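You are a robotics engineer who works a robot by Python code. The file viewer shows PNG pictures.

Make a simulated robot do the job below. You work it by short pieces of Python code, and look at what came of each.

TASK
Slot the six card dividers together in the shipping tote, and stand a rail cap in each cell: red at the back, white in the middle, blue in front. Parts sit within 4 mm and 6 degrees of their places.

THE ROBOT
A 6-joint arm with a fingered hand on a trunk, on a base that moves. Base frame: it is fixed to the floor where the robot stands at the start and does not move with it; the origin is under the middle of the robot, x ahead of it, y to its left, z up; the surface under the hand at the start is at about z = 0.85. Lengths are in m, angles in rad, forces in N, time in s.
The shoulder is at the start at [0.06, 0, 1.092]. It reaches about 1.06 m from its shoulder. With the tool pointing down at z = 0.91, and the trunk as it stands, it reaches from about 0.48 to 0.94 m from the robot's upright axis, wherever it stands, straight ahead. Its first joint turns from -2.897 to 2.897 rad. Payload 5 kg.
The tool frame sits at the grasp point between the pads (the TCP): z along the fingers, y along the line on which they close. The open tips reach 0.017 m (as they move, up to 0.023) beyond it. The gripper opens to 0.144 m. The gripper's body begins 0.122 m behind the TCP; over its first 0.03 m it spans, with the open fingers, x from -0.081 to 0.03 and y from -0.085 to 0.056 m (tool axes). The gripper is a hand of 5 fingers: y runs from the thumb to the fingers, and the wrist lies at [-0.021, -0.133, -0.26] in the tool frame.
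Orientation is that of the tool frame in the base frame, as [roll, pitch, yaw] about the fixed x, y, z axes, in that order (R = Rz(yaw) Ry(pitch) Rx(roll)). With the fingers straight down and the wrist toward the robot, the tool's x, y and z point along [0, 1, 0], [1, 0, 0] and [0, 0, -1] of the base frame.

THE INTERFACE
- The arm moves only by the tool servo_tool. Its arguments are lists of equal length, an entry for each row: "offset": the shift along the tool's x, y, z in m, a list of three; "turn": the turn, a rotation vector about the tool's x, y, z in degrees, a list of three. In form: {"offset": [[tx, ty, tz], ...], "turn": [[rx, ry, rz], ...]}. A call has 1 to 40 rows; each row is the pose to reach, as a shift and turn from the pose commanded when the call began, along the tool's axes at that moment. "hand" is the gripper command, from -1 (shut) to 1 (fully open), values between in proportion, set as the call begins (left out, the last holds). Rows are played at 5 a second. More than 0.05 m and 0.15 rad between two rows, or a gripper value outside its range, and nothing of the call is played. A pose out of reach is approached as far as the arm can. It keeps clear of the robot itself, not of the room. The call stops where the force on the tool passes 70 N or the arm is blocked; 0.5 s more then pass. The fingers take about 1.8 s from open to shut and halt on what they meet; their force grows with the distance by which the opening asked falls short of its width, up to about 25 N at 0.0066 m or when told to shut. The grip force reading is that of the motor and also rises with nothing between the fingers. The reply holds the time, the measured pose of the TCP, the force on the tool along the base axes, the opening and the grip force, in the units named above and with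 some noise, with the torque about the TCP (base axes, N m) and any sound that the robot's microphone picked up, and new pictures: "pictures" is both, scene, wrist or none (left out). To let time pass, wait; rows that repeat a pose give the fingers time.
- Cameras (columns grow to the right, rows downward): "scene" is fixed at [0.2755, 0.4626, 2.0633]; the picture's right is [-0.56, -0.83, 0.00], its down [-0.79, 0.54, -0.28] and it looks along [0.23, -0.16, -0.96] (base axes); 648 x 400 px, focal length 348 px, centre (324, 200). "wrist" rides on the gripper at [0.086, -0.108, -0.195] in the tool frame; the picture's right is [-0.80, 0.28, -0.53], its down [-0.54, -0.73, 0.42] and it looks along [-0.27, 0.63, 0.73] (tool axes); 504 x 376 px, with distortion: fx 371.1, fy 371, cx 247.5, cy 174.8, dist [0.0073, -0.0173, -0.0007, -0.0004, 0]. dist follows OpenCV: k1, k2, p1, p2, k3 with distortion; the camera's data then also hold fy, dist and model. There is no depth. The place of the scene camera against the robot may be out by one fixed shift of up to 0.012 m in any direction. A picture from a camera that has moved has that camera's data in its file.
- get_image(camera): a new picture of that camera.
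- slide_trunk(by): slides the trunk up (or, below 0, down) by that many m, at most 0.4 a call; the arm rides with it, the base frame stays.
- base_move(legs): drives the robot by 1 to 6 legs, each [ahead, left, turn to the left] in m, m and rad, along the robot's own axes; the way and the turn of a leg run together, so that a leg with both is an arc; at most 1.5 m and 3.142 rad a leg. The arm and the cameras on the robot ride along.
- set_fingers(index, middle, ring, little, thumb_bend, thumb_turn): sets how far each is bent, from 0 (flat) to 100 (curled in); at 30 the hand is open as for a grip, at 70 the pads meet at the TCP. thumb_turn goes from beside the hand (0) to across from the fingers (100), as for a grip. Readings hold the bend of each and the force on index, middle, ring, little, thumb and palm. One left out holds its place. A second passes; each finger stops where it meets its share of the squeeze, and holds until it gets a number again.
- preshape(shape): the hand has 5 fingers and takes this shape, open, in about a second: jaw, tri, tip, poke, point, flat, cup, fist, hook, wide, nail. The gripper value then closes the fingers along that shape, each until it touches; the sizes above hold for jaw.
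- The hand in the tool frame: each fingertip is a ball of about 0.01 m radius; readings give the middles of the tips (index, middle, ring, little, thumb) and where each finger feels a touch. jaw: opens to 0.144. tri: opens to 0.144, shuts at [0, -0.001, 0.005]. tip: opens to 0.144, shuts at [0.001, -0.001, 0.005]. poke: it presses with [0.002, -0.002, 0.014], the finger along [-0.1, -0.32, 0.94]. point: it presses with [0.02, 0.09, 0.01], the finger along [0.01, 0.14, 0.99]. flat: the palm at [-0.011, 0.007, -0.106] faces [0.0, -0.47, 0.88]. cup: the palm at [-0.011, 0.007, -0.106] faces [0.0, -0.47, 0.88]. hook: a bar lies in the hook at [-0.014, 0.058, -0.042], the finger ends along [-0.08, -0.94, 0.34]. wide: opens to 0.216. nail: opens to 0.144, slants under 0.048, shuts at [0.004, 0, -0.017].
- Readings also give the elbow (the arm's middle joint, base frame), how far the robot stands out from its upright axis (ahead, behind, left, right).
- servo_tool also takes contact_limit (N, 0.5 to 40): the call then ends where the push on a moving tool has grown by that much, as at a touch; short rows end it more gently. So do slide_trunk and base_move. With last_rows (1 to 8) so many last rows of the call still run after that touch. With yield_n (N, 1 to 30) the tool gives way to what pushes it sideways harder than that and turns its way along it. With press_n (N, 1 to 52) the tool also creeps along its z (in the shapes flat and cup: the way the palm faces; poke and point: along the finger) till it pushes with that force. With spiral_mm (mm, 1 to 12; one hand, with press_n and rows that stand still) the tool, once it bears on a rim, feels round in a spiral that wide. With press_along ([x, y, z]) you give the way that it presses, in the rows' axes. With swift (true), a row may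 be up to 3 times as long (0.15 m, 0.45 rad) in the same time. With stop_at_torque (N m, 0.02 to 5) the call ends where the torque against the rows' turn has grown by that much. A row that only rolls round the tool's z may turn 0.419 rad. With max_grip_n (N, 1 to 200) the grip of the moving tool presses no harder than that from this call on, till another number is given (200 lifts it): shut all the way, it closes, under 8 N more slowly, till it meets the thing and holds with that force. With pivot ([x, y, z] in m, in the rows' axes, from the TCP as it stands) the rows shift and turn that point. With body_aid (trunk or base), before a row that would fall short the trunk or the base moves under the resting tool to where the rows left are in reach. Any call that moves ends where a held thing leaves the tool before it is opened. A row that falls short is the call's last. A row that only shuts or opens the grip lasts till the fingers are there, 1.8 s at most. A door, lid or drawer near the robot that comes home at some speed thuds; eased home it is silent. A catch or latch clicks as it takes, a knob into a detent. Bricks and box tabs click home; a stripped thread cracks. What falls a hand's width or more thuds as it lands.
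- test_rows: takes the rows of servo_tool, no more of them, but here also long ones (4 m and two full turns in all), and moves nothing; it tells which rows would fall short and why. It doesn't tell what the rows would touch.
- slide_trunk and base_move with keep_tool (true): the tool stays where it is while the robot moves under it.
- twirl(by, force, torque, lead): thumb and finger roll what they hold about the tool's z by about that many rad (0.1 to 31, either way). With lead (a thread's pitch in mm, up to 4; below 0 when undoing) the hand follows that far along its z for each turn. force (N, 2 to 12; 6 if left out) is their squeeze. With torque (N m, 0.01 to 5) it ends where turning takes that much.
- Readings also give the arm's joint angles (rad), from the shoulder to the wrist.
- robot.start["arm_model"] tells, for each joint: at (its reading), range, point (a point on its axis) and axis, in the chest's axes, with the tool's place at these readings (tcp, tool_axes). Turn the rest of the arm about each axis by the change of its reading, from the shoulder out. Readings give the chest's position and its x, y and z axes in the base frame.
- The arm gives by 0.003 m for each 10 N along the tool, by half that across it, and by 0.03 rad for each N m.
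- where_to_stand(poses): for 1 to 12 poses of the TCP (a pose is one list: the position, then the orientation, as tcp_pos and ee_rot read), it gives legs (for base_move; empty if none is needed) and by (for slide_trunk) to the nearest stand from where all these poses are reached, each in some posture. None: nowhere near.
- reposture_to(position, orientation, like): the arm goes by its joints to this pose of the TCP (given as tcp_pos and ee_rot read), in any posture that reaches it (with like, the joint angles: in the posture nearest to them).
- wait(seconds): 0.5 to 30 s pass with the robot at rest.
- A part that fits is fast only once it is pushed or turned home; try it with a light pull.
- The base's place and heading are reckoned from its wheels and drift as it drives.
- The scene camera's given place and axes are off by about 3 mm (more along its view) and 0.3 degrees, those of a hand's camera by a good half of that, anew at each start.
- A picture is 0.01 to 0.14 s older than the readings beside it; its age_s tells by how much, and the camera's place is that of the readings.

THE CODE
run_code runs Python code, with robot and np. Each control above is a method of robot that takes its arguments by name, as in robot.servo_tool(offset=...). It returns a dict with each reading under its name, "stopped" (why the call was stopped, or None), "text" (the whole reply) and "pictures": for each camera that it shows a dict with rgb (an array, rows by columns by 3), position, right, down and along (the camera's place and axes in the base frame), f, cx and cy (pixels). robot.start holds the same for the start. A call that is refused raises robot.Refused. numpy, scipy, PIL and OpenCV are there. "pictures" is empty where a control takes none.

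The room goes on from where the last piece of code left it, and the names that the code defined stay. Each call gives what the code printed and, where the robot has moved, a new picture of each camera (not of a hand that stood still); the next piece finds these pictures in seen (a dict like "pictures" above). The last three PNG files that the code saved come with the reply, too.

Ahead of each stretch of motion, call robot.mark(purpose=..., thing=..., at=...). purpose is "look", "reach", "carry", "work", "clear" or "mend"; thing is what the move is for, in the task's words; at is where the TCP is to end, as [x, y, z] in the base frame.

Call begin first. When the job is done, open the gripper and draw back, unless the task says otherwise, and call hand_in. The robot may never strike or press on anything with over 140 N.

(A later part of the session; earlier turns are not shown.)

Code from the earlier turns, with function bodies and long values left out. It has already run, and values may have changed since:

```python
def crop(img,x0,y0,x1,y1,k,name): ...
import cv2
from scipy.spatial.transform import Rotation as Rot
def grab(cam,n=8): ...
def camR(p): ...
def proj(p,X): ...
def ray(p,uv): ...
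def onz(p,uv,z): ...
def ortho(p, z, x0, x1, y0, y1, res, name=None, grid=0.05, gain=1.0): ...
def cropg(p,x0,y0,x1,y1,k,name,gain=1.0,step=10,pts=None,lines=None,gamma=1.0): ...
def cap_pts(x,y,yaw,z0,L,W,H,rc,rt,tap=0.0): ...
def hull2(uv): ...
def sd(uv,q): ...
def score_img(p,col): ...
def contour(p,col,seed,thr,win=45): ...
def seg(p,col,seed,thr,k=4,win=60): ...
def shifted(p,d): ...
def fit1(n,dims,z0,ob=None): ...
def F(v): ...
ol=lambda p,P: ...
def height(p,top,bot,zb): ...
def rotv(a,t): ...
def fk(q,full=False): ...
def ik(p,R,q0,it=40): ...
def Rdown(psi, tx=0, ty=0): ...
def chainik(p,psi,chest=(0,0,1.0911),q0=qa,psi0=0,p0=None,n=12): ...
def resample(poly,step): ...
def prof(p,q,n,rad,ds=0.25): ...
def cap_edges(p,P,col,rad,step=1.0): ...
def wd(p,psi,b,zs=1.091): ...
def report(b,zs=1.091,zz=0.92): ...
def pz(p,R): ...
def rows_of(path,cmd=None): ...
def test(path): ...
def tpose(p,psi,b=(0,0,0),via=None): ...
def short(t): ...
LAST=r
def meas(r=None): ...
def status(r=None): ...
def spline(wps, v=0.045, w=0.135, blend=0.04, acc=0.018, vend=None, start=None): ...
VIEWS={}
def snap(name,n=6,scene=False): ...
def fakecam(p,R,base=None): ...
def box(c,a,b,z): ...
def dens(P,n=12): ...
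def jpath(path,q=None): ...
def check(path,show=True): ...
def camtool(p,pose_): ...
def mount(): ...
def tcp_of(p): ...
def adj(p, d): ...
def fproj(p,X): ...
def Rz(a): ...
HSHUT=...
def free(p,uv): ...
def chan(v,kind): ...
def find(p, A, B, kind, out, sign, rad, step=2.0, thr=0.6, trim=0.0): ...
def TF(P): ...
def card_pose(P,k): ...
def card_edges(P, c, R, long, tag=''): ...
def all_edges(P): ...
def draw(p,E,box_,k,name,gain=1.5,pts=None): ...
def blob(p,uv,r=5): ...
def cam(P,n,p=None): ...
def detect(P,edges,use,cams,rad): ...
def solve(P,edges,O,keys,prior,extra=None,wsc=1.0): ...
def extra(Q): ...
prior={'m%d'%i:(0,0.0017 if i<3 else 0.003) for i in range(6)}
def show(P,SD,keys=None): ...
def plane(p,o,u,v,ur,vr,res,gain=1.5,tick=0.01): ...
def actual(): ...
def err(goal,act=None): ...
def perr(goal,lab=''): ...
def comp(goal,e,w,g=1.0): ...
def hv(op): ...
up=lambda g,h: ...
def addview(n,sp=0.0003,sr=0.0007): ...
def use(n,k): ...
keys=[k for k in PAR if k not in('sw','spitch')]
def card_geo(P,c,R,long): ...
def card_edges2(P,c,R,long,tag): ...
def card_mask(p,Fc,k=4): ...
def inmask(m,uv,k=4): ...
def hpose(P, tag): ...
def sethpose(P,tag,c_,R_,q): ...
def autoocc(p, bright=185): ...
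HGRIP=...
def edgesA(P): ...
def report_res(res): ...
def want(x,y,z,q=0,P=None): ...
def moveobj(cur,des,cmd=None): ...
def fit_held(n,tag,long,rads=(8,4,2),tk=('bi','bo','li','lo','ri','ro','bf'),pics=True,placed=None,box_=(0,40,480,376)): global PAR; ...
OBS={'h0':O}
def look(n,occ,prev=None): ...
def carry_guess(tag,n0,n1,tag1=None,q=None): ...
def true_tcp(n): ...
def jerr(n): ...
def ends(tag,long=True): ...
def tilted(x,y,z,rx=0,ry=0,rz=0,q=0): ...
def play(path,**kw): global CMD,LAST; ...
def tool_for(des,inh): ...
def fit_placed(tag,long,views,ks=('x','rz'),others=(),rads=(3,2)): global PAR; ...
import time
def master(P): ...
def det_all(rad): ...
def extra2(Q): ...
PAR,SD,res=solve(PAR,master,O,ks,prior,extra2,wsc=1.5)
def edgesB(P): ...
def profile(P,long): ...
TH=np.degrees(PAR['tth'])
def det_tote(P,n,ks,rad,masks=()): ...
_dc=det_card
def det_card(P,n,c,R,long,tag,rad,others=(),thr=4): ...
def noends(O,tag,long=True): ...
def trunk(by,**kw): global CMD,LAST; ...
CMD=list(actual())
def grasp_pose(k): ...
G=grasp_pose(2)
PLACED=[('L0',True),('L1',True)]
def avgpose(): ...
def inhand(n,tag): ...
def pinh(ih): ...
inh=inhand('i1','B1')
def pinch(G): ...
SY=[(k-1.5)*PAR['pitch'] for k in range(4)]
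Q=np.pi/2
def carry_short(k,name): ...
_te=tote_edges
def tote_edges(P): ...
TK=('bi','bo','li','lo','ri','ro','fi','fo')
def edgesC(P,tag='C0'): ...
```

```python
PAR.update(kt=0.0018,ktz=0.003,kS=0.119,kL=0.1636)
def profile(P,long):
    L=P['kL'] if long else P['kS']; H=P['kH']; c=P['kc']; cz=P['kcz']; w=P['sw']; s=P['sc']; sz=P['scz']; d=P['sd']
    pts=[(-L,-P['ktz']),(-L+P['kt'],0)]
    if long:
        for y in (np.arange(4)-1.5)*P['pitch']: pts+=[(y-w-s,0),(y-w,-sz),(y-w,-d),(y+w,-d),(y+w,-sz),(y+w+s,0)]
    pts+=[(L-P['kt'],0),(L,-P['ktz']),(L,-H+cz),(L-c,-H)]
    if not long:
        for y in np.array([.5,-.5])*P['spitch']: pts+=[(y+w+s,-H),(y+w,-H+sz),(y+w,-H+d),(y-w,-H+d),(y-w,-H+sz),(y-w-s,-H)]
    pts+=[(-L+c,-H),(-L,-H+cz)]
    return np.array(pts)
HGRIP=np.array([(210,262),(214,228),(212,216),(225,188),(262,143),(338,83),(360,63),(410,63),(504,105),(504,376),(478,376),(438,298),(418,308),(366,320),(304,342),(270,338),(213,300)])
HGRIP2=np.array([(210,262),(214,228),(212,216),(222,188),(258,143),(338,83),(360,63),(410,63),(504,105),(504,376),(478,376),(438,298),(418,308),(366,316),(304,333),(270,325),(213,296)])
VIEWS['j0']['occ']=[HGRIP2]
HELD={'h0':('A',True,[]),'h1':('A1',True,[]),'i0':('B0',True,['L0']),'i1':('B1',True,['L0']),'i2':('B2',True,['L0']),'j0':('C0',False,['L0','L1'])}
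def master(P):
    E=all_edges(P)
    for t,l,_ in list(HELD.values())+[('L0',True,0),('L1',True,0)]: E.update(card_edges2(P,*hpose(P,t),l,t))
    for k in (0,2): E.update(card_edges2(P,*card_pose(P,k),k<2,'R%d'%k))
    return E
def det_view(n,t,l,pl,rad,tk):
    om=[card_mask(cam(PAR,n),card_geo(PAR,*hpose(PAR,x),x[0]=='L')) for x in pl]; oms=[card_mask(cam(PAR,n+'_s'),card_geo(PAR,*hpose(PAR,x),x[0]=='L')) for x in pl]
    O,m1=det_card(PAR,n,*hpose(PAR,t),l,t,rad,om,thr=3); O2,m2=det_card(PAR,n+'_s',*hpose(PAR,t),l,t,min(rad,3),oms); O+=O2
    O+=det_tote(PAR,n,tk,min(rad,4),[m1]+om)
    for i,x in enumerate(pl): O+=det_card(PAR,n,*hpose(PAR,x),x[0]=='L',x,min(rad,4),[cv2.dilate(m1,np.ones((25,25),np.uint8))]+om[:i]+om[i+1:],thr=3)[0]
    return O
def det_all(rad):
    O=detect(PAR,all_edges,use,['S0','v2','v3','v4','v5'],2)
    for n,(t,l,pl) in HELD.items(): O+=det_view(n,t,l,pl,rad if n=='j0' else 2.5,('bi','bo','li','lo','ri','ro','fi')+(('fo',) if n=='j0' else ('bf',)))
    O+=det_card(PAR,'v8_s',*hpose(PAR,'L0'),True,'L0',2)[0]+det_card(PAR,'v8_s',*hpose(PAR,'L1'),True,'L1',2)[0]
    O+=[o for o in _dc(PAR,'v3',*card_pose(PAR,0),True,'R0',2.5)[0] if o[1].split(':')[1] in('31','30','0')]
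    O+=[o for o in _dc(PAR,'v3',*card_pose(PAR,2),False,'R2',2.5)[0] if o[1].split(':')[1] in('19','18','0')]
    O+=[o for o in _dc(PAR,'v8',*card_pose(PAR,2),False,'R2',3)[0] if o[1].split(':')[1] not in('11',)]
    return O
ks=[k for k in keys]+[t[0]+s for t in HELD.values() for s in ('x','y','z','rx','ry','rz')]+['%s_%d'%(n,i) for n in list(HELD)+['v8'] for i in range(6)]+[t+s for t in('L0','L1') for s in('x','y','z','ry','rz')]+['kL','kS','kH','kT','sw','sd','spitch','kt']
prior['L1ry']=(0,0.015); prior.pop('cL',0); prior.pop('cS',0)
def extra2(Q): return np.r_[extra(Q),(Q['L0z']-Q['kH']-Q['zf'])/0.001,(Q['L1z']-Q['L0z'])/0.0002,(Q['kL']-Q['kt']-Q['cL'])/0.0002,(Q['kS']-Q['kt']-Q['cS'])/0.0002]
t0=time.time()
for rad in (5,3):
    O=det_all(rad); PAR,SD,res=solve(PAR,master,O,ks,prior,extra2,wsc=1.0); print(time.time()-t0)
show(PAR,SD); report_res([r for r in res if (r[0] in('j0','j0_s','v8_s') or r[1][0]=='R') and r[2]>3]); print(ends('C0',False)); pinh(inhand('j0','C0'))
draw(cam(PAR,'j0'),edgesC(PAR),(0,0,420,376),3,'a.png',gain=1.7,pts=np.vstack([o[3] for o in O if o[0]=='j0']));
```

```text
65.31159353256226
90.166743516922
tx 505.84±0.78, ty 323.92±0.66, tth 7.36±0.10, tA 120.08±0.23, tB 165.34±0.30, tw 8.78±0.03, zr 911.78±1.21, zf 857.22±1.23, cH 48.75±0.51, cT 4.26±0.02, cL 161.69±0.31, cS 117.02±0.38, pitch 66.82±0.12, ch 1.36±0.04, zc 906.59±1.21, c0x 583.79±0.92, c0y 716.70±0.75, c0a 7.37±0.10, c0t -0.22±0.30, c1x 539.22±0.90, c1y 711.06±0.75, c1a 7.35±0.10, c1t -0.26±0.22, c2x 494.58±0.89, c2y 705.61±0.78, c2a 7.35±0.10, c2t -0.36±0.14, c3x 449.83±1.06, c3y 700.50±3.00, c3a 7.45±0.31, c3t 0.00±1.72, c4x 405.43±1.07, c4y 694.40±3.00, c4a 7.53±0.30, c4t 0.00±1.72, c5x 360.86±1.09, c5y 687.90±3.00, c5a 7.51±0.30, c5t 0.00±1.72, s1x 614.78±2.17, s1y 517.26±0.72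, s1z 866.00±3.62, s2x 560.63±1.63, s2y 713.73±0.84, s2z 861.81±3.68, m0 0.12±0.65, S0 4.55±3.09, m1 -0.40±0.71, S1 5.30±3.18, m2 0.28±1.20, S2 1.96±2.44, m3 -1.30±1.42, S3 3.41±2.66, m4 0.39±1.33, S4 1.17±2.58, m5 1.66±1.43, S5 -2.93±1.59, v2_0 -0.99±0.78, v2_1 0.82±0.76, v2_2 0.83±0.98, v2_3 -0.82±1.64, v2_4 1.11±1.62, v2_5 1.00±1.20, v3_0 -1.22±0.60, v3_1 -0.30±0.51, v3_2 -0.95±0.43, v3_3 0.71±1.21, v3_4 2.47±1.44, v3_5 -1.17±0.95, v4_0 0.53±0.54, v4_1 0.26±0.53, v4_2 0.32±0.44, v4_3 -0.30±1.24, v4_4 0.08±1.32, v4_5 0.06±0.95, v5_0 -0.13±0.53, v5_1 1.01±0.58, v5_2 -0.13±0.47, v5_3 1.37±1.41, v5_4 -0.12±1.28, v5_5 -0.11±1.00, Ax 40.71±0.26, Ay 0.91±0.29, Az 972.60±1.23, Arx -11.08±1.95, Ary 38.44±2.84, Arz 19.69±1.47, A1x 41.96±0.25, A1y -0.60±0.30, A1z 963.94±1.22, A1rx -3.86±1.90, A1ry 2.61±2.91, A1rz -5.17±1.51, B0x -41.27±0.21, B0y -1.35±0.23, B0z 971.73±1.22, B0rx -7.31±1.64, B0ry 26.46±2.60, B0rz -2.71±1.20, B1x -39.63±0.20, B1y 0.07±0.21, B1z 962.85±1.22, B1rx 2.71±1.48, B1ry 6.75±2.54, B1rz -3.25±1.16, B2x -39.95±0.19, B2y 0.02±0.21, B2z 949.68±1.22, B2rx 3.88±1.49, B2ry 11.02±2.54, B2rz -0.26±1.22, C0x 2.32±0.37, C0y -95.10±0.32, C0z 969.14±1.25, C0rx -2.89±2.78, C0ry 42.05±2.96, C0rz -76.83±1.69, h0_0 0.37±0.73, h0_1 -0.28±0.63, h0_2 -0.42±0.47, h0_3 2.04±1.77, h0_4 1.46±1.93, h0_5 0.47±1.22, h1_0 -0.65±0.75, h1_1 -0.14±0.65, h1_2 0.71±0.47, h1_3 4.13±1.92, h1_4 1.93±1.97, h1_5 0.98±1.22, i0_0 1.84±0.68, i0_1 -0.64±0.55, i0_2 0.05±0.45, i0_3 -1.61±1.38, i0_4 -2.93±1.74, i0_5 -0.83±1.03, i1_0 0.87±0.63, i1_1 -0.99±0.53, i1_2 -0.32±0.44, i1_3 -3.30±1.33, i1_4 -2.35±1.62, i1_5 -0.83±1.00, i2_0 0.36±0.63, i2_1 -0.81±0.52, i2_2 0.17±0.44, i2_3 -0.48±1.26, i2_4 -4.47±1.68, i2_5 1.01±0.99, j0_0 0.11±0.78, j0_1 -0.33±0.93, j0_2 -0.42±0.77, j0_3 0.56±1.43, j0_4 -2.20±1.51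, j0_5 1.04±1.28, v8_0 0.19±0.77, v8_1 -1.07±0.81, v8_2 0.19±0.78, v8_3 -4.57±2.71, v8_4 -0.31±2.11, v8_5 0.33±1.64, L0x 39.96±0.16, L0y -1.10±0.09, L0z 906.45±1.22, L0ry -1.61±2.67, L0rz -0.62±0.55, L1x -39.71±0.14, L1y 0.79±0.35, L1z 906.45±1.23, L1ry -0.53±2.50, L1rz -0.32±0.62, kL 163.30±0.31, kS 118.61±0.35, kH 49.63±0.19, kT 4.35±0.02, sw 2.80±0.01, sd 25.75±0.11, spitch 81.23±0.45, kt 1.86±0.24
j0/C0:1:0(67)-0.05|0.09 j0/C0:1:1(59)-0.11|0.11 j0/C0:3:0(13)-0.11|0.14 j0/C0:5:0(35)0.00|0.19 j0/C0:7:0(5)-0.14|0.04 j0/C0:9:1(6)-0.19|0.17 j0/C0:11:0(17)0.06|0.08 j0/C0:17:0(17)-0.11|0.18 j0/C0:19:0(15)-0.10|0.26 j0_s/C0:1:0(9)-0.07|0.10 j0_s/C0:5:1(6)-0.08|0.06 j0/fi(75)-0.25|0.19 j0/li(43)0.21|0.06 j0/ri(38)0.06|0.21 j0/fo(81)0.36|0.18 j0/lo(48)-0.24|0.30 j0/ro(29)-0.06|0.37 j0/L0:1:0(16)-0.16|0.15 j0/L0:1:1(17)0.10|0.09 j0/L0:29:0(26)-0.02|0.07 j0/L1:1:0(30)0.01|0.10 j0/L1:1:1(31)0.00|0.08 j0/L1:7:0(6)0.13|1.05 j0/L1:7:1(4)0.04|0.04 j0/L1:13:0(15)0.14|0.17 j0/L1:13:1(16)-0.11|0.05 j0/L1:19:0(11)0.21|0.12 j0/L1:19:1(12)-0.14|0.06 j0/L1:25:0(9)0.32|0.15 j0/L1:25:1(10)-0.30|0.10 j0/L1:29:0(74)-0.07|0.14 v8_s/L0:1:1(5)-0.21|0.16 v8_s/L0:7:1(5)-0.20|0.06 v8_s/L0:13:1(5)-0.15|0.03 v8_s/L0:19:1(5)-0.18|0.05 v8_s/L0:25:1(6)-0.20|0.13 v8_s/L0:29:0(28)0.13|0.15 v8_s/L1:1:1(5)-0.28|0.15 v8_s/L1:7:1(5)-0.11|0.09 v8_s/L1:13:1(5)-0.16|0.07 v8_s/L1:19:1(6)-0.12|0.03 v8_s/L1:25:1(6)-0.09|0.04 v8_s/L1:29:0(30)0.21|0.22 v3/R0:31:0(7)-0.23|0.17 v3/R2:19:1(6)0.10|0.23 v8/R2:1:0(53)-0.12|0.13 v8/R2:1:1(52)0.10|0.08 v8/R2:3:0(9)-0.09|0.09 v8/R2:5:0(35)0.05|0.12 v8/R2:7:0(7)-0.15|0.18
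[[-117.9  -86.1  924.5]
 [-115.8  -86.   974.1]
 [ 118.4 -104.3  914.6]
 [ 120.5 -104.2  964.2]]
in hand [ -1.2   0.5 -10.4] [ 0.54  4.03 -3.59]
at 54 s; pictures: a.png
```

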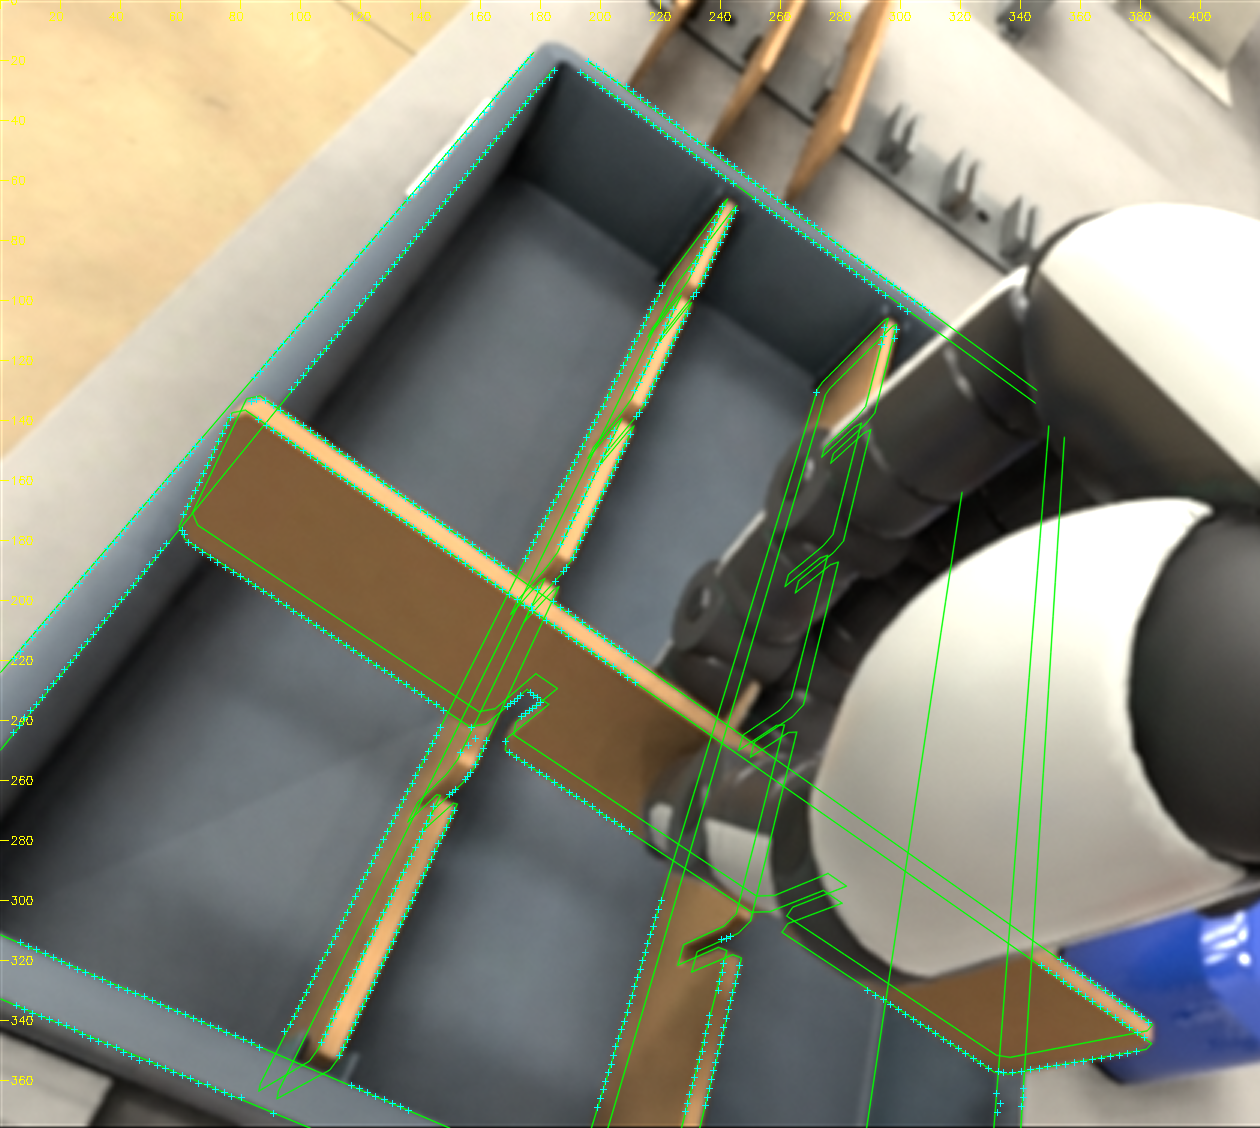

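```python
c,R=TF(PAR); EX,EY,EZ=R.T; B3=R.T; TH=np.degrees(PAR['tth']); SY=[(k-1.5)*PAR['pitch'] for k in range(4)]
TK=('li','lo','ri','ro','fi','fo','bi','bo')
_dc0=_dc
def det_card(P,n,c,R,long,tag,rad,others=(),thr=3):
    O,m=_dc0(P,n,c,R,long,tag,rad,others,thr)
    if c[2]<0.935 and long: O=noends(O,tag,True)
    return O,m
g=moveobj(hpose(PAR,'C0'),tilted(0,SY[0]-0.0004,0.9655,0,0,-0.5,Q))
play(spline([g],acc=0.005)); status()
look('j1',HGRIP2,'j0'); carry_guess('C0','j0','j1','C1'); fit_held('j1','C1',False,rads=(7,4,2.5),tk=TK,box_=(0,0,480,376)); print(ends('C1',False)); jerr('j1'); pinh(inhand('j1','C1'))
```

```text
t 54.7 tcp [0.5164 0.2226 0.9557] err mm [ 0.2  2.3 -0.5] deg [-0.06  0.04  0.26] F [0.6, 0.3, 0.4] T [0.0, 0.05, -0.02] open 0.0 ff [10.7, 13.0, 0.0, 0.0, 23.7, 0.0] q [-0.148, 0.061, 0.0, 2.211, 0.492, 1.264, -2.47] ch 1.0899
C1 mm [np.float64(0.26), np.float64(-100.68), np.float64(966.43)] deg [np.float64(-0.15), np.float64(-0.96), np.float64(-0.61)] sd [np.float64(0.1), np.float64(0.11), np.float64(0.17), np.float64(1.63), np.float64(1.74), np.float64(0.91)] rms 0.28 cam [np.float64(-0.2), np.float64(-1.0), np.float64(0.6), np.float64(-1.5), np.float64(0.4), np.float64(2.8)]
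[[-117.5  -99.6  914.8]
 [-118.3  -99.4  964.4]
 [ 119.7 -102.1  918.8]
 [ 118.9 -101.9  968.4]]
j1 read [ 2.6  3.  -0.5] [-0.07  0.05  0.09] joint mrad [-8.3  8.7 -9.2  2.2 -4.2  7. ] [-0.148  0.061  2.211  0.492  1.264 -2.47 ]
j1 true [ 2.2  3.8 -0.7] [-0.08  0.12 -0.07] joint mrad [-10.1   7.5  -7.3   4.6  -7.2  11.3] [0.1047, 0.0187, 1.0899]
in hand [ -1.3   0.3 -10.9] [-0.13  4.18 -3.89]
at 55 s; pictures: scene, wrist, a.png, b.png
```

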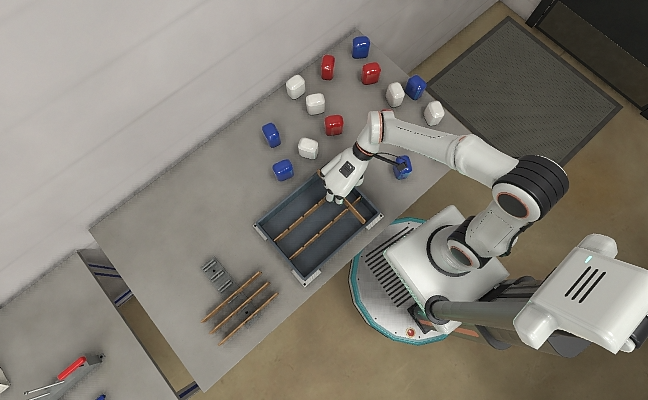

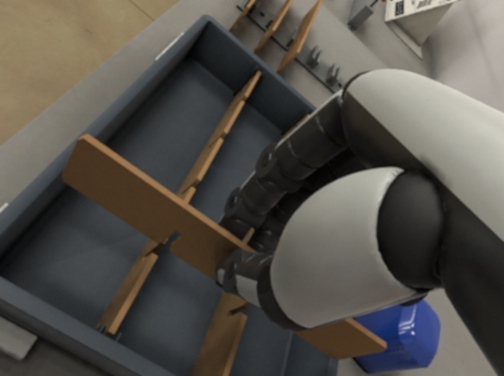

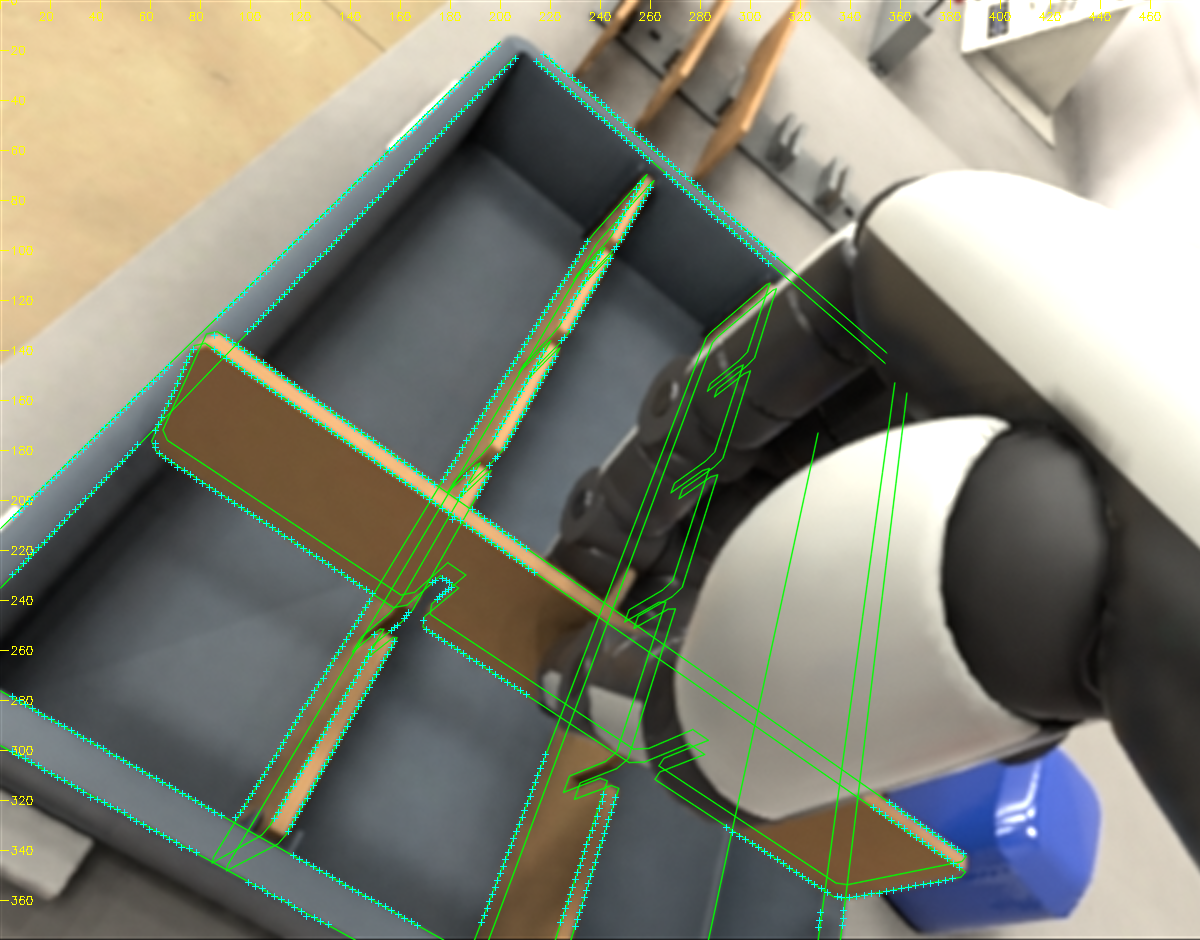

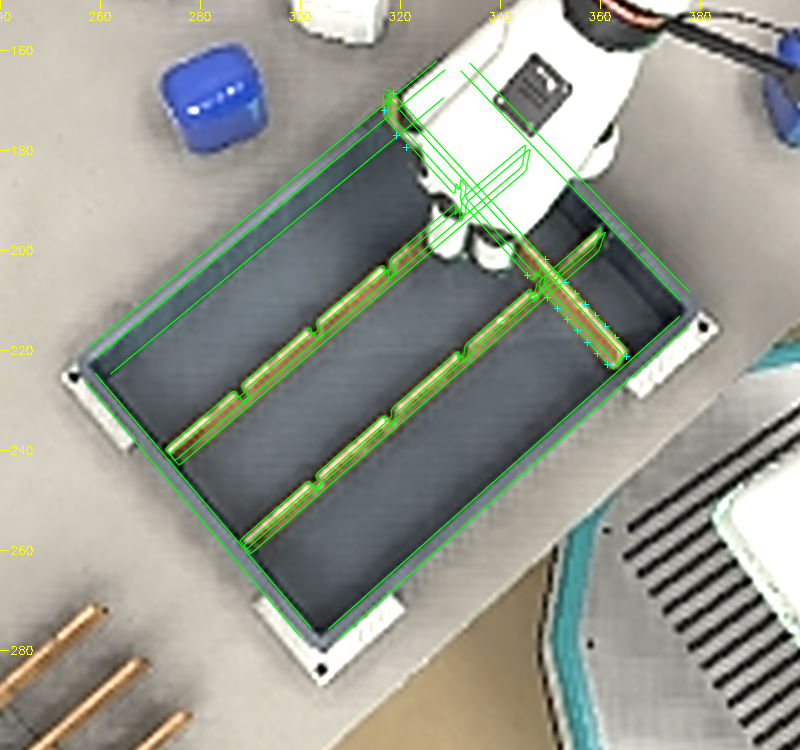

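```python
def quick_inhand(tag,n0,long):
    # has the card moved in the wrist picture since view n0? returns largest median edge shift in px
    p=grab('wrist',3); c0=cam(PAR,n0); q=dict(c0); q['rgb']=p['rgb']; q['rgbf']=p['rgbf']
    E=card_edges2(PAR,*hpose(PAR,tag),long,tag); near=int((c0['position']-hpose(PAR,tag)[0])@hpose(PAR,tag)[1][:,0]>0)
    a,b,o,_,_=E['%s:1:%d'%(tag,1-near)]; f=find(q,a,b,'or',hpose(PAR,tag)[1][:,0]*(1-2*near),-1,12,step=3,thr=5)
    t,e,nn=f; d=np.sum((fproj(c0,a+t[:,None]*(b-a))-e)*nn,1); uv=fproj(c0,a+t[:,None]*(b-a))
    return float(np.median(d[uv[:,0]<130]))
def insert(tag,n):
    ztop=PAR[tag+'z']
    trunk(-0.016,contact_limit=4); d=quick_inhand(tag,n,False); print('shift px',round(d,2)); status()
    if LAST['stopped'] or abs(d)>3: return False
    trunk(-(ztop-0.016-0.9065+0.001),contact_limit=5); status(); return True
insert('C1','j1')
look('j2',HGRIP2,'j1'); carry_guess('C1','j1','j2','C2'); fit_held('j2','C2',False,rads=(5,3,2),tk=TK,box_=(0,0,480,376)); print(ends('C2',False))
```

```text
shift px 0.66
t 56.2 tcp [0.5162 0.2221 0.9389] err mm [ 0.   1.8 -1.3] deg [-0.07  0.1   0.14] F [-0.1, -0.4, -1.0] T [-0.02, -0.02, -0.01] open 0.0 ff [10.1, 14.1, 0.1, 0.0, 24.1, 0.0] q [-0.148, 0.063, 0.0, 2.211, 0.492, 1.264, -2.47] ch 1.0741
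t 59.5 tcp [0.517  0.2217 0.896 ] err mm [0.8 1.4 0.7] deg [-0.07  0.1   0.14] F [0.7, 0.1, 0.2] T [-0.01, 0.02, 0.02] open 0.0 ff [10.9, 11.9, 0.0, 0.1, 22.9, 0.0] q [-0.147, 0.063, 0.0, 2.21, 0.49, 1.265, -2.47] ch 1.0309
C2 mm [np.float64(0.94), np.float64(-101.65), np.float64(906.09)] deg [np.float64(0.16), np.float64(0.43), np.float64(0.75)] sd [np.float64(0.12), np.float64(0.14), np.float64(0.2), np.float64(1.74), np.float64(2.05), np.float64(1.25)] rms 0.44 cam [np.float64(0.8), np.float64(-0.4), np.float64(0.9), np.float64(0.7), np.float64(-2.6), np.float64(4.7)]
[[-118.  -103.1  857.3]
 [-117.7 -103.2  907. ]
 [ 119.2 -100.   855.6]
 [ 119.5 -100.1  905.2]]
at 60 s; pictures: scene, wrist, a.png, b.png
```

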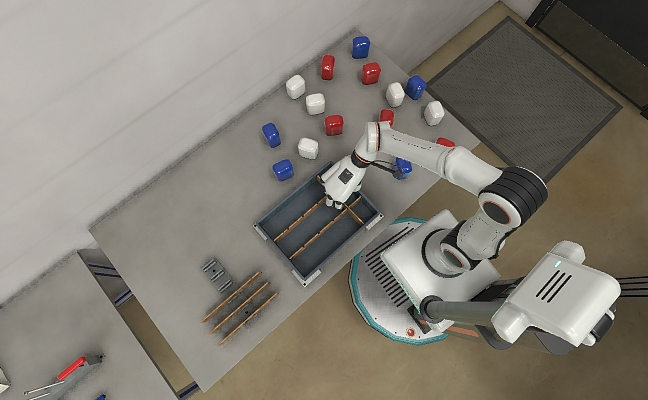

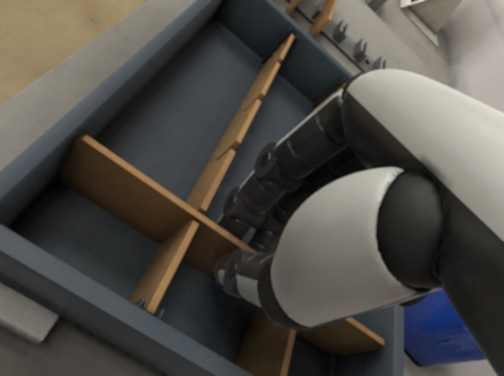

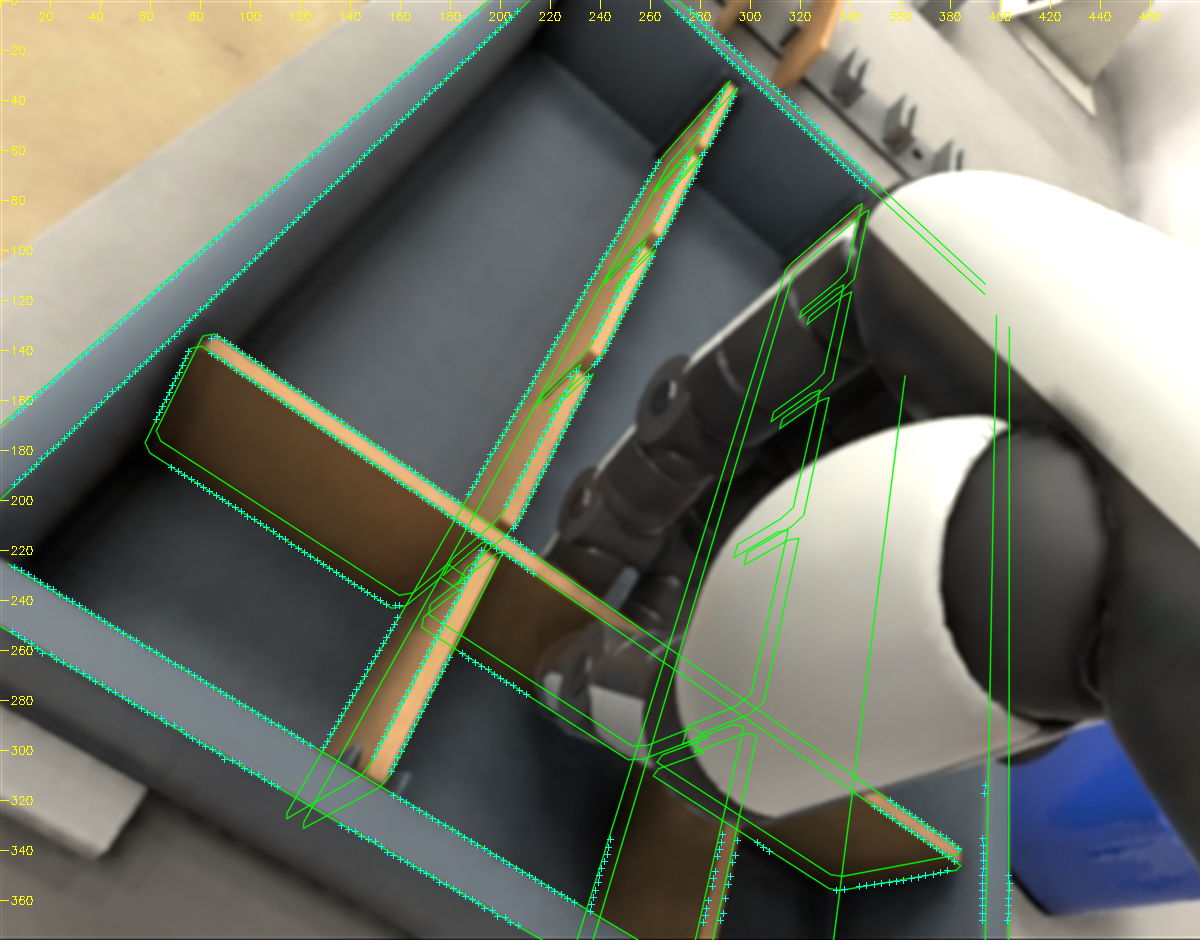

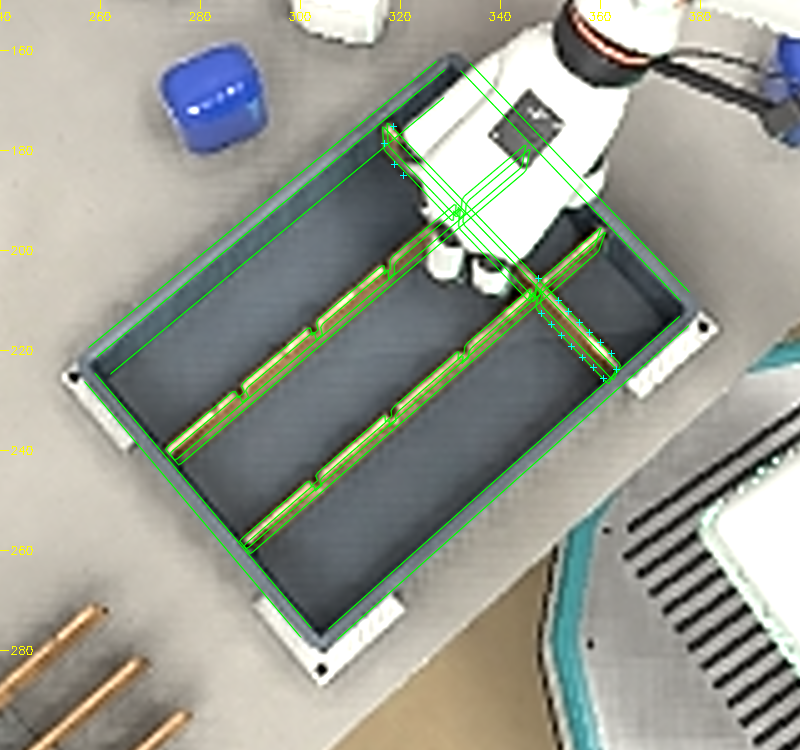

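```python
sethpose(PAR,'S0c',*hpose(PAR,'C2'),Q)
def release_and_next(k,name,prev,far=True):
    G=grasp_pose(k)
    robot.mark(purpose='clear',thing=prev,at=up(CMD,0.058)[0].tolist())
    play([CMD],hand=hv(0.02)); trunk(float(np.clip(1.0905-LAST['chest position'][2],0.05,0.065)))
    mid=(np.array([0.53,0.5,0.975]),Rdown(TH+50))
    pa=spline(([mid] if far else [])+[up(G,0.06),up(G,0.031)],blend=0.05,vend=0.01)
    if check(pa):
        robot.mark(purpose='reach',thing=name,at=G[0].tolist()); play(pa); status(); perr(CMD)
    return G
G=release_and_next(3,'second short card divider','first short card divider')
look('v9',HSHUT)
E=all_edges(PAR); draw(cam(PAR,'v9'),{k:e for k,e in E.items() if k[:2] not in('c0','c1','c2')},(0,100,440,376),3,'a.png')
cropg(VIEWS['v9_s'],245,155,390,295,7,'b.png',gain=1.6);
```

```text
rows 16 ok | min [-1.33  0.03  1.22 -1.05  0.4  -2.39] max [-0.18  0.76  2.22  0.73  1.22  1.23  0.  ] step [0.12 0.1  0.15 0.4  0.17 0.56]
t 66.5 tcp [0.4505 0.7026 0.9276] err mm [-0.1  2.   0.5] deg [-0.11 -0.05  0.25] F [-0.4, 1.2, -0.2] T [0.01, -0.01, -0.01] open 0.02 ff [0.1, 0.0, 0.1, 0.0, 0.1, 0.1] q [-1.337, 0.757, 0.0, 1.232, -1.051, 1.197, 1.223] ch 1.0897
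 err (tote axes) mm [ 0.63  2.8  -0.59] deg [-0.05 -0.11  0.27]
at 66 s; pictures: scene, wrist, a.png, b.png
```

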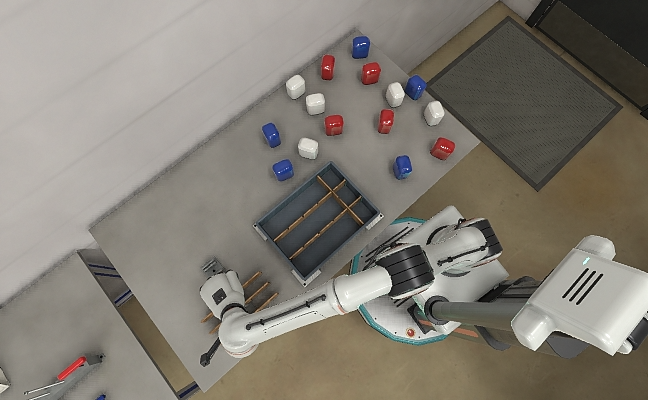

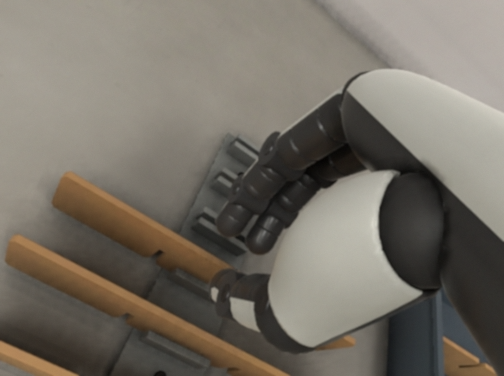

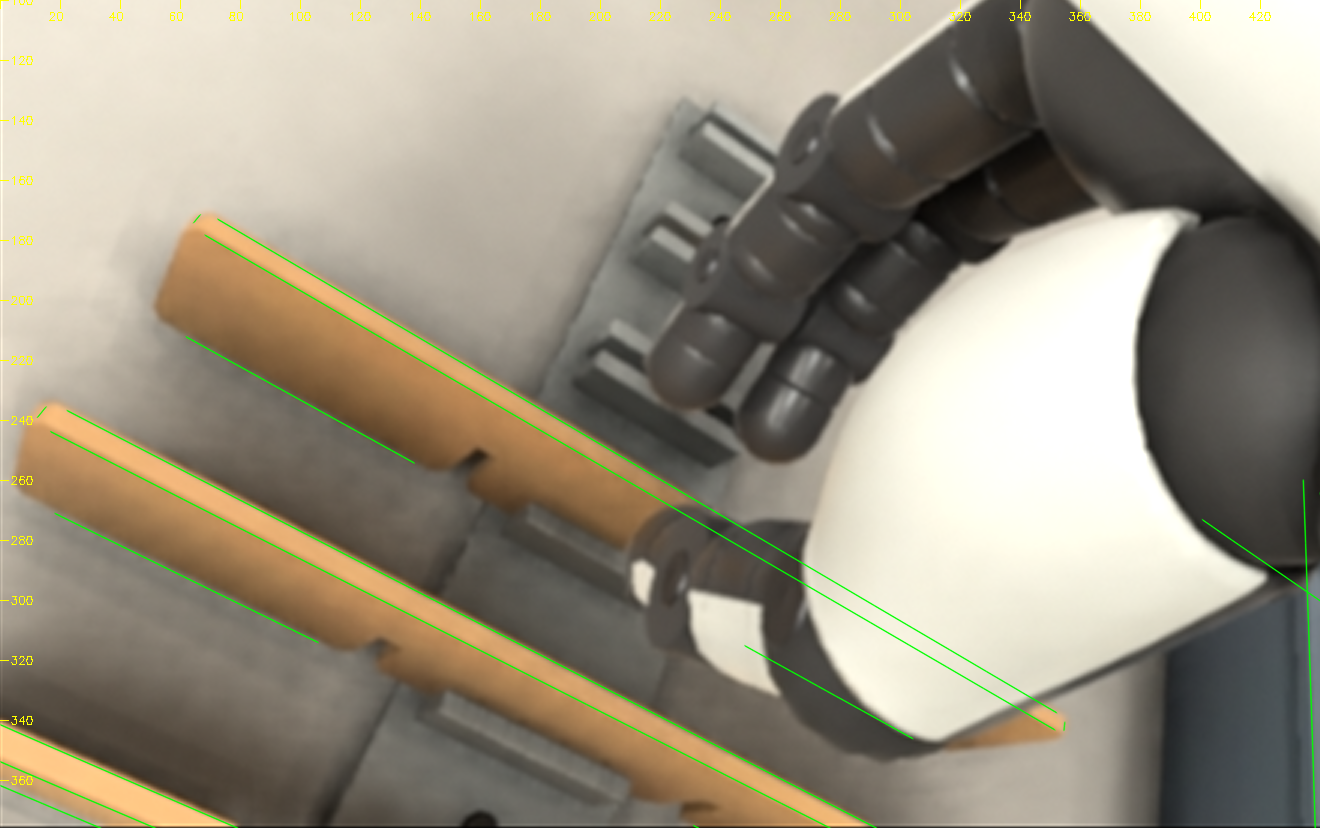

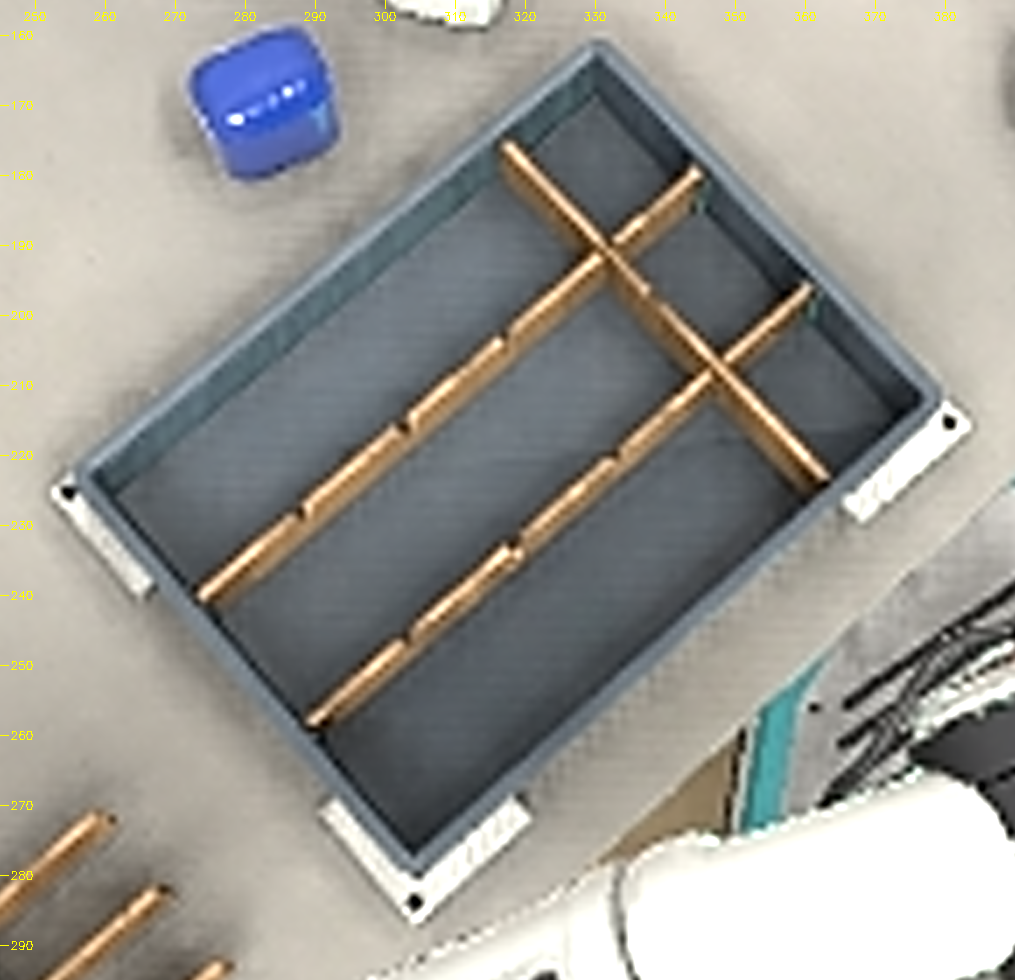

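```python
fit_placed('S0c',False,['v9_s'],('y','rz','rx'),others=PLACED)
inh=(np.array([-0.0007,-0.0006,-0.0108]),Rdown(0).T@Rot.from_rotvec(np.radians([-0.7,4.0,-1.0])).as_matrix())
def pinch(G):
    e,w=err(CMD,avgpose()); g=comp(G,e,w*np.array([0,0,1]))
    play(spline([g],acc=0.01)); perr(G)
    play([CMD,CMD],hand=-1); status(); print(LAST['fingertips'])
def carry_short(k,name):
    hov=tool_for(want(-0.002,SY[k]-0.003,0.974,Q),inh)
    mid=(np.array([0.53,0.5+0.02*k,hov[0][2]+0.018]),Rdown(TH+50))
    pa=spline([up(CMD,0.082),mid,up(hov,0.018),hov],blend=0.05,acc=0.012,vend=0.008)
    if check(pa):
        robot.mark(purpose='carry',thing=name,at=(hov[0]-[0,0,0.0675]).tolist()); play(pa); status(); return True
def first_fit(n,tag):
    look(n,HGRIP2,'j1'); a=true_tcp(n); sethpose(PAR,tag,a[0]+a[1]@inh[0],a[1]@inh[1],Q)
    fit_held(n,tag,False,rads=(12,7,4,2.5),tk=TK,box_=(0,0,480,376)); print(ends(tag,False)); pinh(inhand(n,tag))
PLACED=[('L0',True),('L1',True),('S0c',False)]
pinch(G)
if carry_short(1,'second short card divider'): first_fit('k0','D0')
```

```text
S0c mm [0.94, -101.59, 906.09] deg [0.69, 0.43, 0.38] rms 0.17
 err (tote axes) mm [-1.65  1.67 -0.87] deg [-0.15 -0.03 -0.14]
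t 69.3 tcp [0.4508 0.7011 0.8951] err mm [ 0.3  2.9 -1. ] deg [-0.08 -0.28  0.1 ] F [1.4, 0.0, 0.3] T [0.0, -0.01, 0.0] open 0.0 ff [11.8, 12.8, 0.0, 0.0, 23.1, 0.1] q [-1.337, 0.791, 0.0, 1.258, -1.063, 1.152, 1.293] ch 1.0897
[[0.0115, 0.0068, 0.0053], [-0.0136, 0.0081, 0.0065], [-0.0356, -0.0089, -0.0893], [-0.052, -0.0096, -0.097], [-0.0011, -0.0122, 0.0041]]
rows 18 ok | min [-1.33  0.04  1.23 -1.06  0.43 -2.27] max [-0.3   0.77  2.18  0.68  1.25  1.28  0.  ] step [0.11 0.11 0.15 0.36 0.17 0.51]
t 73.6 tcp [0.5084 0.2921 0.9635] err mm [0.9 3.3 0.2] deg [ 0.05 -0.08  0.02] F [-0.8, -0.2, -0.4] T [0.01, -0.03, 0.03] open 0.0 ff [12.1, 12.0, 0.1, 0.1, 24.1, 0.1] q [-0.316, 0.07, 0.0, 2.176, 0.574, 1.159, -2.265] ch 1.0888
D0 mm [np.float64(2.71), np.float64(-34.33), np.float64(974.74)] deg [np.float64(2.5), np.float64(1.75), np.float64(1.24)] sd [np.float64(0.1), np.float64(0.11), np.float64(0.19), np.float64(1.62), np.float64(1.93), np.float64(0.89)] rms 0.37 cam [np.float64(-0.4), np.float64(0.6), np.float64(-0.6), np.float64(1.9), np.float64(1.2), np.float64(4.6)]
[[-117.4  -34.8  928.7]
 [-115.8  -37.   978.3]
 [ 119.7  -29.5  921.6]
 [ 121.2  -31.7  971.2]]
in hand [ -2.1  -1.3 -12.5] [0.85 1.57 0.31]
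at 74 s; pictures: scene, wrist, a.png, b.png
```

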